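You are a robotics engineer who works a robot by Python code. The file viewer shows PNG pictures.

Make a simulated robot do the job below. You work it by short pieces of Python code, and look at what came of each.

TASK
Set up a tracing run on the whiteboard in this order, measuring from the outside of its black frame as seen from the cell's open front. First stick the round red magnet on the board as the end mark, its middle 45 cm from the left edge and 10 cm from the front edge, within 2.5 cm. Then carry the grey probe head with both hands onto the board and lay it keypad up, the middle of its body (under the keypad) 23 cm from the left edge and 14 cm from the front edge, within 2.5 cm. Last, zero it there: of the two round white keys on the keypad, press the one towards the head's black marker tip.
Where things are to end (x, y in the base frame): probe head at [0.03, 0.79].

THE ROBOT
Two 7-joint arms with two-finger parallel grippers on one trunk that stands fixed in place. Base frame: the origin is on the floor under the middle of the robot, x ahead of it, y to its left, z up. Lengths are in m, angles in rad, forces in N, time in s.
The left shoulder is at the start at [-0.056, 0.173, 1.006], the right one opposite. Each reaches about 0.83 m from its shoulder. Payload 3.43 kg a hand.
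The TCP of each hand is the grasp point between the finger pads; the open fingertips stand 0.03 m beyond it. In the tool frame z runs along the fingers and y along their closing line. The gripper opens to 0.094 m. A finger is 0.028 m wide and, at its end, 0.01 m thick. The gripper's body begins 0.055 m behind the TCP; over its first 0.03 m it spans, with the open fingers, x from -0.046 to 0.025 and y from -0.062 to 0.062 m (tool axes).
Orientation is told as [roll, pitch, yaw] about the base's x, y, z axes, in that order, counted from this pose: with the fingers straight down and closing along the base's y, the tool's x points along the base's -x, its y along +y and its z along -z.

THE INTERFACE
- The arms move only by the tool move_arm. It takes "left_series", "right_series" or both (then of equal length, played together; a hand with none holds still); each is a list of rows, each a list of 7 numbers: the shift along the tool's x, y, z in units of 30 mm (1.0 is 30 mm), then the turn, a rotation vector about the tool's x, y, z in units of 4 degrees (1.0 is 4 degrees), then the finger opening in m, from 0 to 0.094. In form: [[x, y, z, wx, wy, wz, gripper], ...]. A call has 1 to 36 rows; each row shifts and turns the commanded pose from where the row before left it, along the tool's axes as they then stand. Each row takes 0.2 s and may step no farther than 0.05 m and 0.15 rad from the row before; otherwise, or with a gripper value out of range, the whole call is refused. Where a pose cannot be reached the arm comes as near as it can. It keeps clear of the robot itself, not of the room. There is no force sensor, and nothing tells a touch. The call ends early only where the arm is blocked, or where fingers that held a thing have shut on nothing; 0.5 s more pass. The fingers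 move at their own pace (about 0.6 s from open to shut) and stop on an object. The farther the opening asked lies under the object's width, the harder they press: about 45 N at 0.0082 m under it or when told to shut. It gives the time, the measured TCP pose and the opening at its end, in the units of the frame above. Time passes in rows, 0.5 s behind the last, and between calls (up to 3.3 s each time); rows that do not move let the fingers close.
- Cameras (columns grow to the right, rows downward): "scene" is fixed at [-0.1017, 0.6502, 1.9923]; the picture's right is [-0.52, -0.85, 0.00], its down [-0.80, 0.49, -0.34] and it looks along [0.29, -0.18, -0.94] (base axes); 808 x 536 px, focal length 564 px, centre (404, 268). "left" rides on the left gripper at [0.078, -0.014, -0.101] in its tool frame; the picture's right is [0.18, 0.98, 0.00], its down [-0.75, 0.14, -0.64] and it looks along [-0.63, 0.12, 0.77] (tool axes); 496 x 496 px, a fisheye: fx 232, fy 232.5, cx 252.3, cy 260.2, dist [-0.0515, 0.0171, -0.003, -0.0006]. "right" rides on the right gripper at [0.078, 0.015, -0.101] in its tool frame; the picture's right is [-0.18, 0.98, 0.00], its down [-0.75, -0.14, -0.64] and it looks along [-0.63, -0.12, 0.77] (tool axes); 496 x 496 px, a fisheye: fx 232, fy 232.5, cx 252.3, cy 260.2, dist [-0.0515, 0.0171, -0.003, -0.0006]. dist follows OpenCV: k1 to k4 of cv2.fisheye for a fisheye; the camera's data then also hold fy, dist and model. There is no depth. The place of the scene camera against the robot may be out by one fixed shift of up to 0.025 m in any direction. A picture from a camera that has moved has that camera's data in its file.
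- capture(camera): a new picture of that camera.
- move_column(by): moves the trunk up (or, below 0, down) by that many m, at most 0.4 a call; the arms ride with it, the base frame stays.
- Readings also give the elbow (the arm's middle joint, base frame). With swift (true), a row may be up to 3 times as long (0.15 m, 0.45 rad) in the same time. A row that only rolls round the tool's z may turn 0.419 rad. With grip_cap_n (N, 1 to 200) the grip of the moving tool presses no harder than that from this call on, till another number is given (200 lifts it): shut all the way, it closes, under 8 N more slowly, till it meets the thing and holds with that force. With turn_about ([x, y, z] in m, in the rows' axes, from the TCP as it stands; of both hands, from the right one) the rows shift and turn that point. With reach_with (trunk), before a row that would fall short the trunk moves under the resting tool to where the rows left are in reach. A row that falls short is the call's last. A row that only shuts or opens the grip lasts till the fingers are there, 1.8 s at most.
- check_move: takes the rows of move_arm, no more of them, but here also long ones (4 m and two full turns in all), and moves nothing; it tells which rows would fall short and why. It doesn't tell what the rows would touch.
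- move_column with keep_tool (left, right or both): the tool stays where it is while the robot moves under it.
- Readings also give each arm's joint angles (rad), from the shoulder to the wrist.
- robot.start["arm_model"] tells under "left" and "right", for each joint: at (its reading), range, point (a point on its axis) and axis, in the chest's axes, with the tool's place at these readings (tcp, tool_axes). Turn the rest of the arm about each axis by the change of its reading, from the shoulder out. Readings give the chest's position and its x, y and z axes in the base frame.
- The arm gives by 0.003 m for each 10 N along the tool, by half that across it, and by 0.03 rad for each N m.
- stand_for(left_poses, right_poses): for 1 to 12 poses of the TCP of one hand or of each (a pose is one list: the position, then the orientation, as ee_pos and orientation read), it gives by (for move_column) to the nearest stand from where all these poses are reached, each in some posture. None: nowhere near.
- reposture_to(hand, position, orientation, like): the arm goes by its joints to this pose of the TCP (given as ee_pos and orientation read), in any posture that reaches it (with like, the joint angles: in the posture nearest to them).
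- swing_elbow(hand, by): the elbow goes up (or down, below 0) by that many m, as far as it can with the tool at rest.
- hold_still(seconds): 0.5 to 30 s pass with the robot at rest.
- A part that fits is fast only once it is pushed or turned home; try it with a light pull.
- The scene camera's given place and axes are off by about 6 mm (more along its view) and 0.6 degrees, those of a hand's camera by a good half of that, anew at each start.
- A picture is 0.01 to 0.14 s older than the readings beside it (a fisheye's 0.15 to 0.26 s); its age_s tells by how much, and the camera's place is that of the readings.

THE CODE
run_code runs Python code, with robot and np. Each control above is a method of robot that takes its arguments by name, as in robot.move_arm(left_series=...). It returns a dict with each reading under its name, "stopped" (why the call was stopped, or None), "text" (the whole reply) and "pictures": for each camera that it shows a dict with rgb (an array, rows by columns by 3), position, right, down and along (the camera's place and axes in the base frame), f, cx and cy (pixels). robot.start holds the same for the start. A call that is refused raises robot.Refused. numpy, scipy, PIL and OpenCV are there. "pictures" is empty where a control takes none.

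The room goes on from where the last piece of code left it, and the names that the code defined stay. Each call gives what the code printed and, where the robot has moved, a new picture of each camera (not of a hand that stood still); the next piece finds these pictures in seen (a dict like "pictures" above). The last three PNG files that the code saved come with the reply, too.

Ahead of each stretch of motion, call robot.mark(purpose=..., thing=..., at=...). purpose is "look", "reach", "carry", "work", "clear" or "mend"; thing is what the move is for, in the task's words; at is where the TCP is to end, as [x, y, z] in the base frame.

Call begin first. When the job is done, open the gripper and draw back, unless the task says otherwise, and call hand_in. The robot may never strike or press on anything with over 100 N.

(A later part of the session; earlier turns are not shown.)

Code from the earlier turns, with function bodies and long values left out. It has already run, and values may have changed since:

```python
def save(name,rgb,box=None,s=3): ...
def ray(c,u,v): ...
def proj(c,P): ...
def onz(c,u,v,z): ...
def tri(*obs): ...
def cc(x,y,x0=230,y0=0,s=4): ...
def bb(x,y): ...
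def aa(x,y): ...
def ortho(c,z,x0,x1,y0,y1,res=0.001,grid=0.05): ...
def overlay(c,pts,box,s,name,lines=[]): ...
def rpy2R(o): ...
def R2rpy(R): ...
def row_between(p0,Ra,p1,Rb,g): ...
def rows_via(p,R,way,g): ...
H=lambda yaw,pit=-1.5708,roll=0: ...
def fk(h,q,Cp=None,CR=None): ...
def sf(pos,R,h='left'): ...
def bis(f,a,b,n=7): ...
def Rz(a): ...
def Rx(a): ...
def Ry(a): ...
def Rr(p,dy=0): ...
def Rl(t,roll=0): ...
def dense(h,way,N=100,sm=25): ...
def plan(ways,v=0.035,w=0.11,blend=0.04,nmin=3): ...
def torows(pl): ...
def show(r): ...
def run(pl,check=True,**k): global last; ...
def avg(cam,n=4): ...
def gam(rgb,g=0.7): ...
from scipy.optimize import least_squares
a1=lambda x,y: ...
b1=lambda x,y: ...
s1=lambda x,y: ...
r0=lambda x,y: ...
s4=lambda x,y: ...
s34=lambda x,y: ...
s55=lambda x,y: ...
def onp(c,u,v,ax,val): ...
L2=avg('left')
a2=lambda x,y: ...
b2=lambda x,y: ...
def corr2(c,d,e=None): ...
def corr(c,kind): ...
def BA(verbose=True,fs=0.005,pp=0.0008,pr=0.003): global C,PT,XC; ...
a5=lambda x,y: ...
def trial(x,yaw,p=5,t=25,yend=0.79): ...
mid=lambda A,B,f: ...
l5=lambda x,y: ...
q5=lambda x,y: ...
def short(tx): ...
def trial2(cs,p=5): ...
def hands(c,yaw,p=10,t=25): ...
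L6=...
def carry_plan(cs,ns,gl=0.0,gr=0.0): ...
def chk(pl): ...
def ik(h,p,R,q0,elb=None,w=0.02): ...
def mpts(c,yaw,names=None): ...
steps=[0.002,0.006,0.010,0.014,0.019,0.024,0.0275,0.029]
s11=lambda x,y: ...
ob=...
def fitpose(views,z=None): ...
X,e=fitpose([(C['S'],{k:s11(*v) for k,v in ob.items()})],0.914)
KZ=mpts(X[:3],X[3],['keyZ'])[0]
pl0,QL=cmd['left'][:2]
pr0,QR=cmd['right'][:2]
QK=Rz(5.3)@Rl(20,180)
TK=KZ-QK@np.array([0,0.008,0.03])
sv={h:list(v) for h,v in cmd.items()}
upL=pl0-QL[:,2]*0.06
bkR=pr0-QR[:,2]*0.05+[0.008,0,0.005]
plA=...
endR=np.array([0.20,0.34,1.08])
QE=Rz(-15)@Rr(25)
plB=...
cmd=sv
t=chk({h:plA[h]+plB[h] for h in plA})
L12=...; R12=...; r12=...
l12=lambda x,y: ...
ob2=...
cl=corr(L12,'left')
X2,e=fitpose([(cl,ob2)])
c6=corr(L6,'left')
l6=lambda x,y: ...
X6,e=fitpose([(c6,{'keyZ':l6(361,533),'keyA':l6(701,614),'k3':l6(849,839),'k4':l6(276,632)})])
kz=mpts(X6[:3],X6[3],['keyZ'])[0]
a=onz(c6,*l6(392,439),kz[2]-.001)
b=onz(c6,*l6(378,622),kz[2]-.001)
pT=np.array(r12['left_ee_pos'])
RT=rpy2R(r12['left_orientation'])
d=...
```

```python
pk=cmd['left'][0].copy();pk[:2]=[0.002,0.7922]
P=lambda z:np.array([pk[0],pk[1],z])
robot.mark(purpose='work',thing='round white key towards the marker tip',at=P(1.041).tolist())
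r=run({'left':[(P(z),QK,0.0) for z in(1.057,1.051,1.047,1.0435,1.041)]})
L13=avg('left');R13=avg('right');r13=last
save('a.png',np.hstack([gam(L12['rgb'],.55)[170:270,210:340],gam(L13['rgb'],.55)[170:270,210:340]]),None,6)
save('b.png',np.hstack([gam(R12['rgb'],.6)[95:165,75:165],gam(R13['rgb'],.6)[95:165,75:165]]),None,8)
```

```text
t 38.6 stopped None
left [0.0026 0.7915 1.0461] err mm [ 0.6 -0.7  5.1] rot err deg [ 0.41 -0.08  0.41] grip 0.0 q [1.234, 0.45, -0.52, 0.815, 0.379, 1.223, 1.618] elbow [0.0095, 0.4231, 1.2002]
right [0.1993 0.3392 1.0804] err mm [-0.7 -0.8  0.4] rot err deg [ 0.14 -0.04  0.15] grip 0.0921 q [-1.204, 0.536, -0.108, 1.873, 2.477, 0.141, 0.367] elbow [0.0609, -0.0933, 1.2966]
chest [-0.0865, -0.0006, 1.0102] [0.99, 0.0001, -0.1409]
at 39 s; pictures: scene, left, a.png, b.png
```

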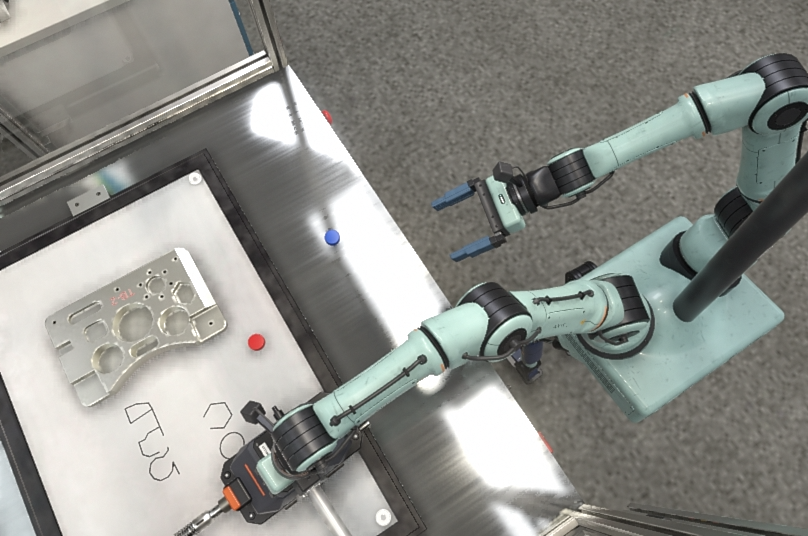

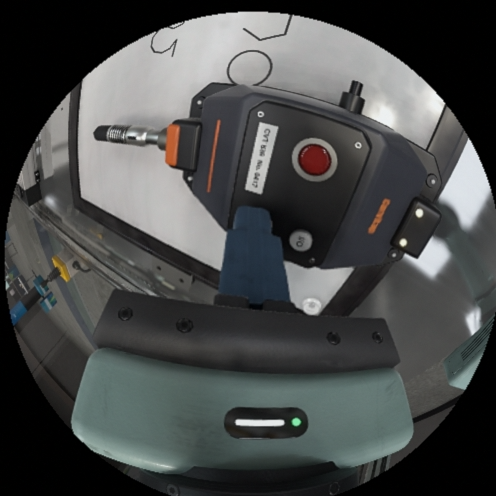

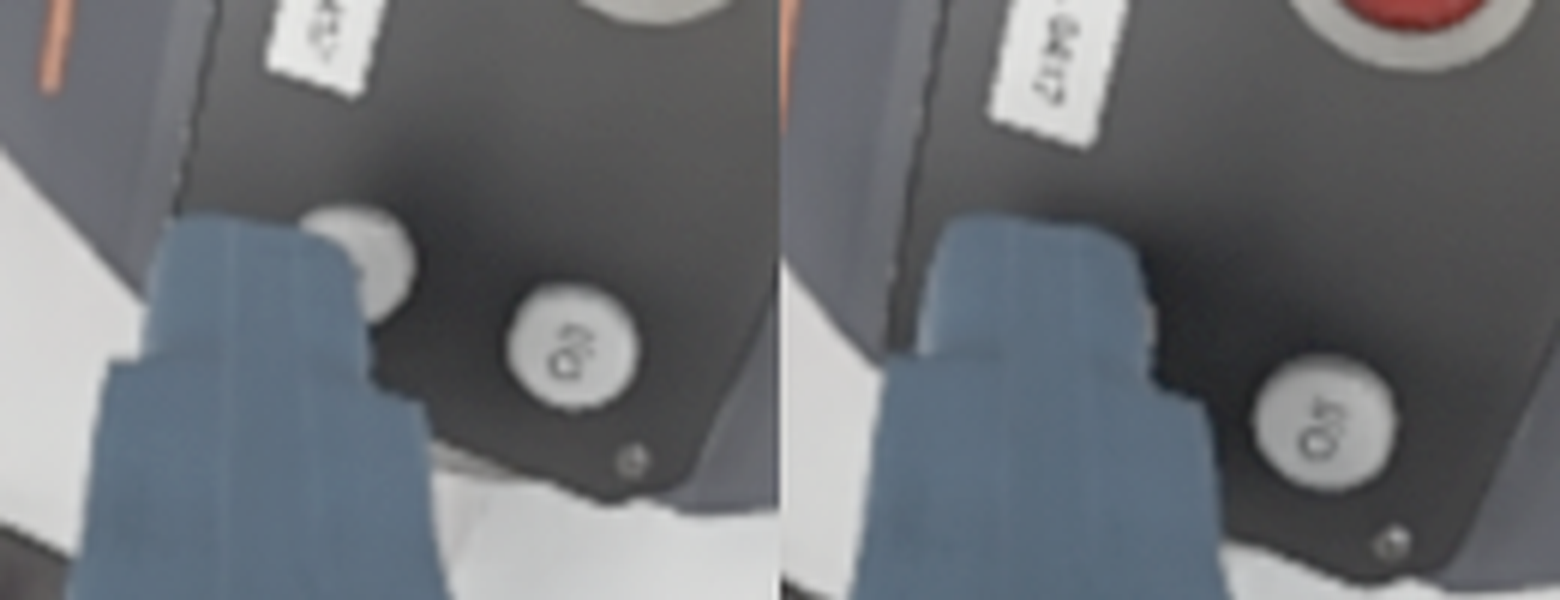

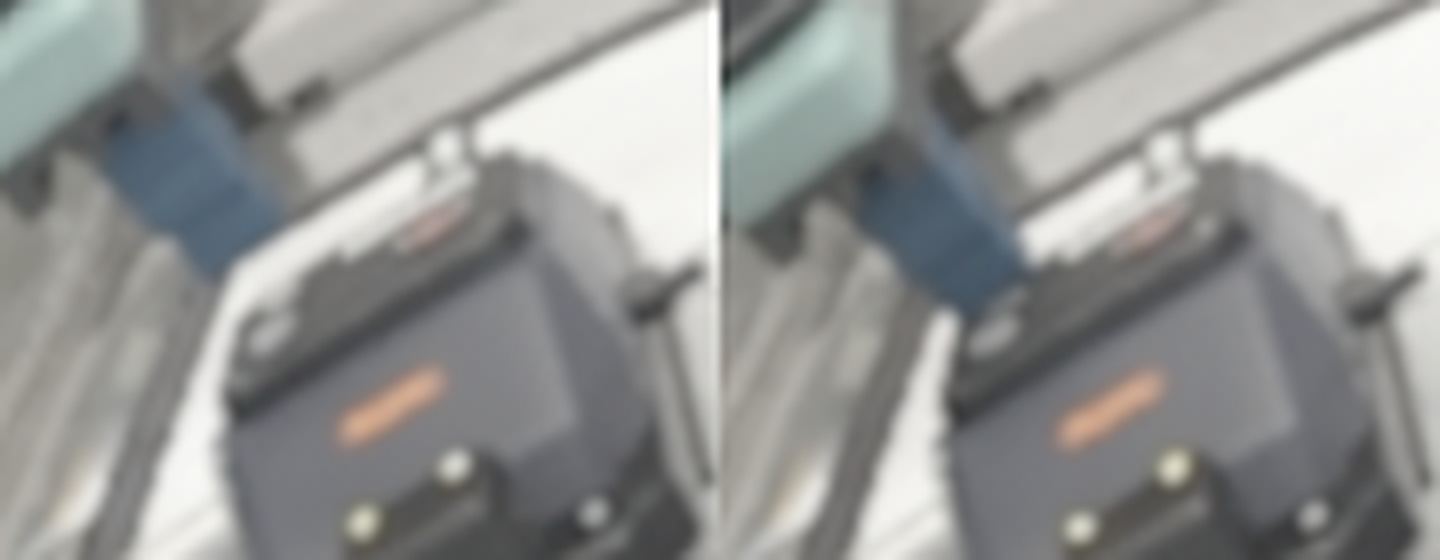

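```python
def blob(rgb,uv,r=4):
    g=np.asarray(rgb).astype(float).mean(2);u,v=uv
    for i in range(4):
        u0,v0=int(round(u)),int(round(v));w=g[v0-r:v0+r+1,u0-r:u0+r+1];yy,xx=np.mgrid[v0-r:v0+r+1,u0-r:u0+r+1]
        w=np.clip(w-np.median(w)-0.25*(w.max()-np.median(w)),0,None);u,v=(w*xx).sum()/w.sum(),(w*yy).sum()/w.sum()
    return u,v
for Lx,rx in((L12,r12),(L13,r13)):
    cl=corr(Lx,'left');nm=['k1','k2','k3','bs1','bs2','fs1','fs2']
    o={n:blob(Lx['rgb'],uv,5 if n[0]=='k' else 6 if n[0]=='b' else 4) for n,uv in zip(nm,proj(cl,mpts(X2[:3],X2[3],nm)))}
    Xx,e=fitpose([(cl,o)]);k=mpts(Xx[:3],Xx[3],['keyZ'])[0]
    tip=np.array(rx['left_ee_pos'])+rpy2R(rx['left_orientation'])@[0,0.01,0.03]
    print(Xx,round(e,2),'edge - key top (mm)',(tip-k)*1e3)
# keypad surface height: label corners seen from the two earlier views
print('label',tri((C['L5'],*l5(484,349)),(c6,*l6(295,296)),(C['L1'],*a1(562,1220))),tri((C['L5'],*l5(543,350)),(c6,*l6(386,288)),(C['L1'],*a1(590,1183))))
print('key',tri((C['L5'],*l5(533,467)),(c6,*l6(361,533)),(C['L1'],*a1(684,1196))))
save('a.png',np.hstack([gam(R12['rgb'],.8)[115:150,92:127],gam(R13['rgb'],.8)[115:150,92:127]]),None,20)
save('b.png',gam(L2['rgb'],.7),(410,290,496,350),14)
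```

```text
[0.0314 0.7865 0.9137 4.9629] 0.92 edge - key top (mm) [-2.3435 -3.3299 14.5242]
[0.0303 0.786  0.9132 5.0644] 1.4 edge - key top (mm) [ 1.2509 -2.7938 -2.0017]
label (array([0.0365, 0.537 , 1.0012]), [0.0007, 0.0008, 0.0004]) (array([0.0367, 0.5264, 1.0002]), [0.0005, 0.0005, 0.0])
key (array([0.0169, 0.5228, 1.0035]), [0.0005, 0.0006, 0.0001])
at 39 s; pictures: a.png, b.png
```

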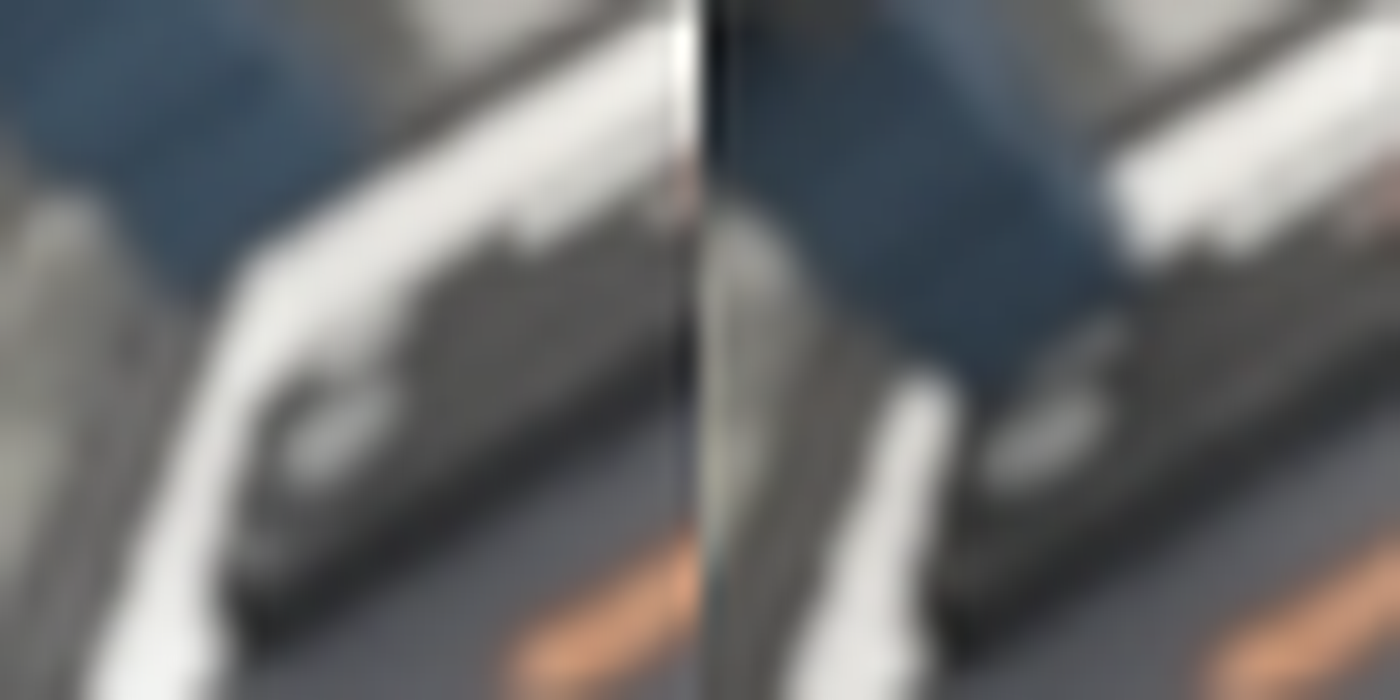

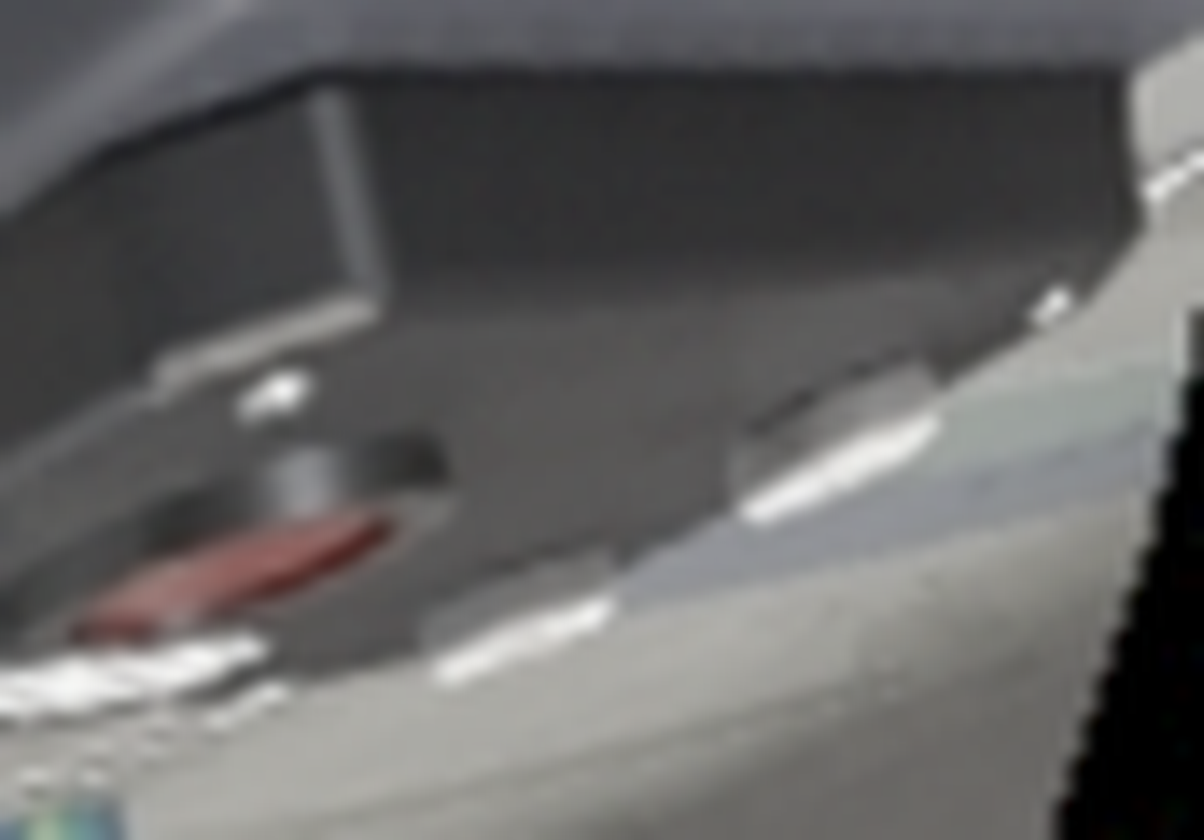

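```python
r=run({'left':[(P(1.0388),QK,0.0)]},check=False)
L14=robot.capture(camera='left')['pictures']['left'];r14=r
dz=r['left_ee_pos'][2]-r13['left_ee_pos'][2];print('dz',dz)
if dz>-0.0012 and not r['stopped']:
    endL=np.array([0.0,0.53,1.17])
    robot.mark(purpose='clear',thing='round white key towards the marker tip',at=endL.tolist())
    r=run(plan({'left':[(P(1.085)+[0,-0.003,0],QK,0.0),(P(1.125)+[0,-0.07,0],QK,0.03),(endL,QK,0.094)]},blend=0.015,v=0.032))
    L15=avg('left');R15=avg('right');sc15=avg('scene')
    save('a.png',gam(sc15['rgb']),(160,300,440,536),5)
    save('b.png',gam(R15['rgb']),(40,40,340,260),4.5)
```

```text
t 39.1 stopped None
left [0.0026 0.7914 1.0458] err mm [ 0.6 -0.8  7. ] rot err deg [ 0.7  -0.11  0.46] grip 0.0 q [1.232, 0.447, -0.522, 0.822, 0.379, 1.216, 1.618] elbow [0.0135, 0.4227, 1.2014]
right [0.199  0.3387 1.0817] err mm [-1.  -1.3  1.7] rot err deg [ 0.14 -0.04  0.15] grip 0.0921 q [-1.204, 0.536, -0.108, 1.873, 2.477, 0.141, 0.367] elbow [0.0609, -0.0933, 1.2966]
chest [-0.0866, -0.0008, 1.0102] [0.99, 0.0001, -0.1409]
dz -0.00029999999999996696
t 42.2 stopped None
left [0.0002 0.5302 1.1709] err mm [0.2 0.2 0.9] rot err deg [0.32 0.26 0.18] grip 0.0939 q [0.988, -0.52, -0.206, 1.707, -0.255, 1.25, 2.032] elbow [-0.0877, 0.1756, 1.3271]
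right [0.1992 0.3392 1.081 ] err mm [-0.8 -0.8  1. ] rot err deg [ 0.14 -0.04  0.26] grip 0.0921 q [-1.203, 0.536, -0.108, 1.873, 2.477, 0.141, 0.367] elbow [0.0609, -0.0933, 1.2966]
chest [-0.0867, -0.0002, 1.0101] [0.99, 0.0, -0.1408]
at 42 s; pictures: scene, left, a.png, b.png
```

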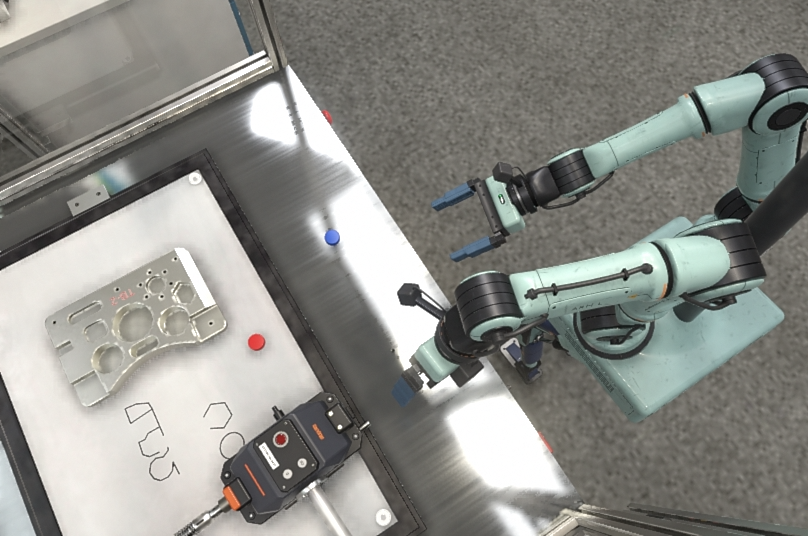

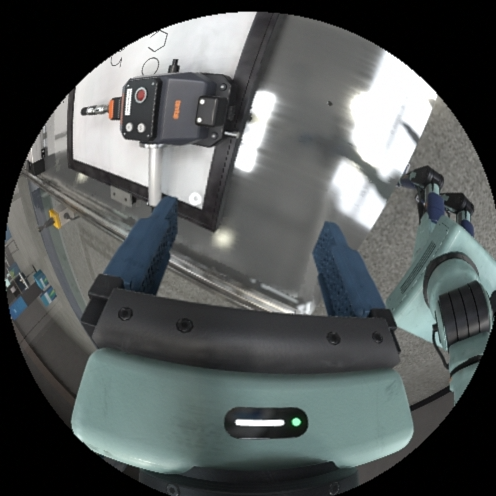

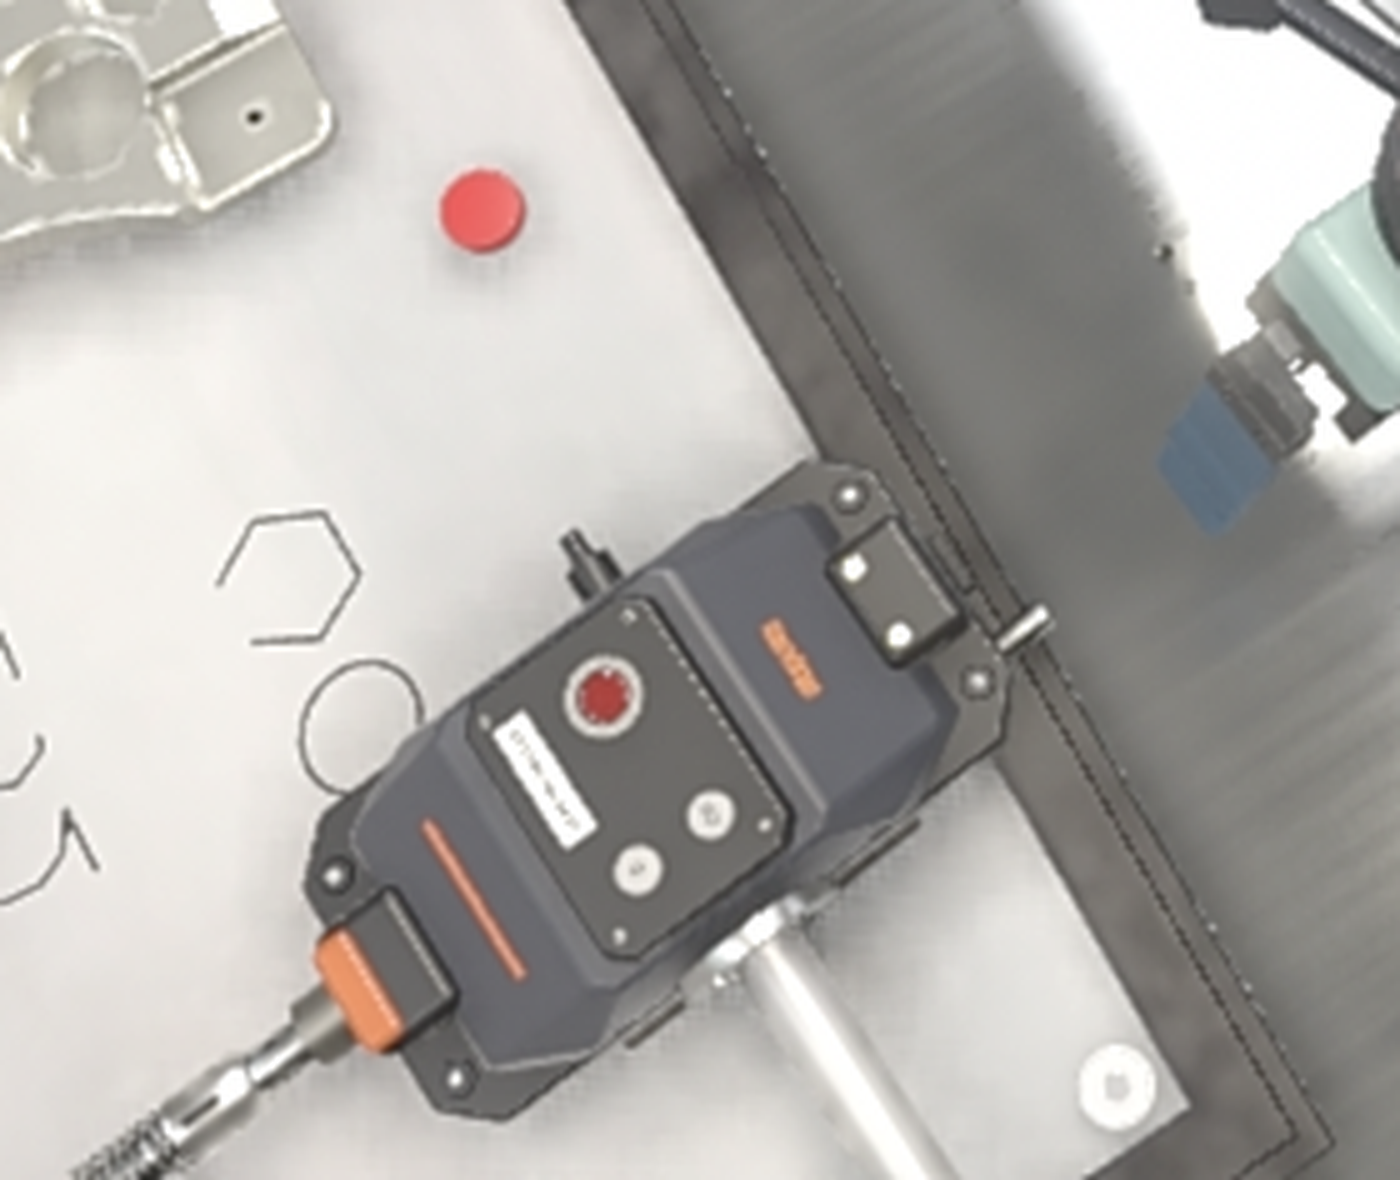

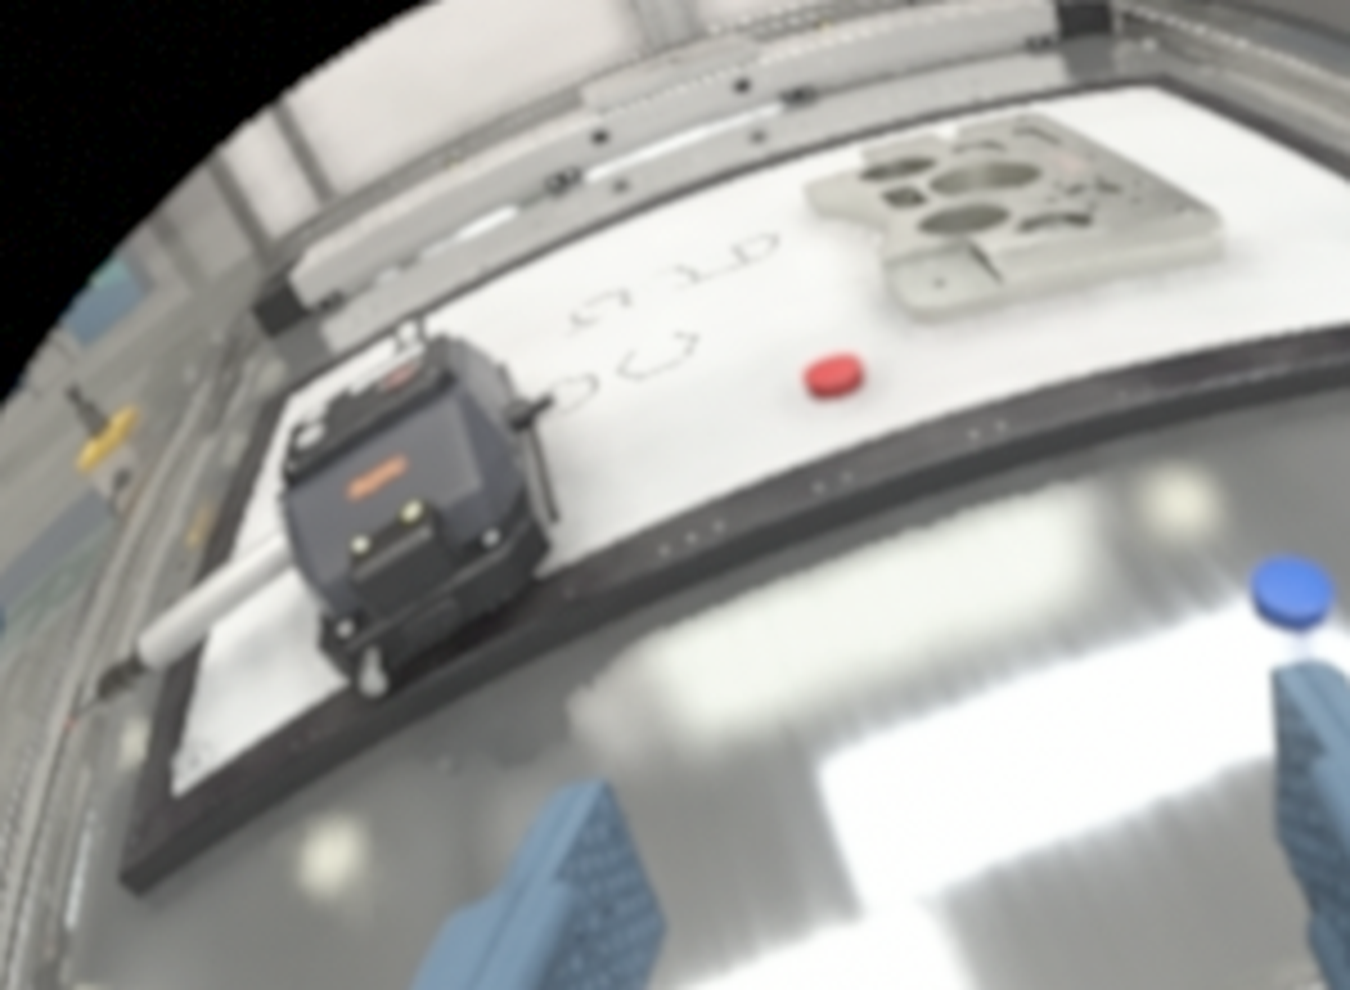

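```python
s15=lambda x,y:cc(x,y,160,300,5)
ob={'btn':(603,696),'bs1':(853,567),'bs2':(899,635),'fs1':(849,494),'fs2':(335,876),'fs3':(978,680),'k1':(629,614),'k2':(484,721),'k3':(765,824),'k4':(620,935),'keyA':(709,814),'keyZ':(637,869)}
X,e=fitpose([(C['S'],{k:s15(*v) for k,v in ob.items()})],0.914)
m=onz(C['S'],*s15(482,209),0.9255);o=PT['oFL']
print(X,e,'probe from left/front',X[:2]-o[:2],'magnet',m,m[:2]-o[:2])
print('blue',onz(C['S'],*blob(np.clip(sc15['rgb'][...,2:].astype(float)-sc15['rgb'][...,:1],0,255),(332,237),14),0.912),PT['blue'])
save('a.png',np.hstack([x['rgb'][110:280,220:380] for x in(L12,L13,L14)]),None,3)
```

```text
[0.0301 0.785  0.914  4.919 ] 0.5047201685100617 probe from left/front [0.2232 0.1349] magnet [0.2504 0.7497 0.9255] [0.4435 0.0996]
blue [0.3689 0.5208 0.912 ] [0.3698 0.52   0.9106]
at 42 s; pictures: a.png
```

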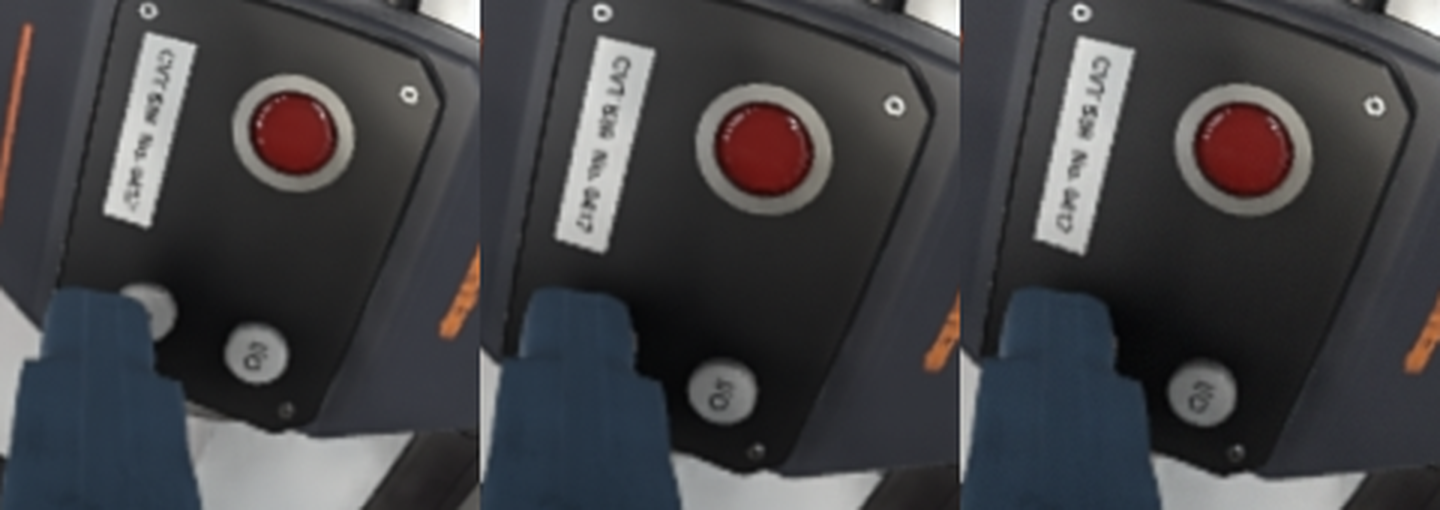

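Request:
hand_in()

```text
Handed in.
```

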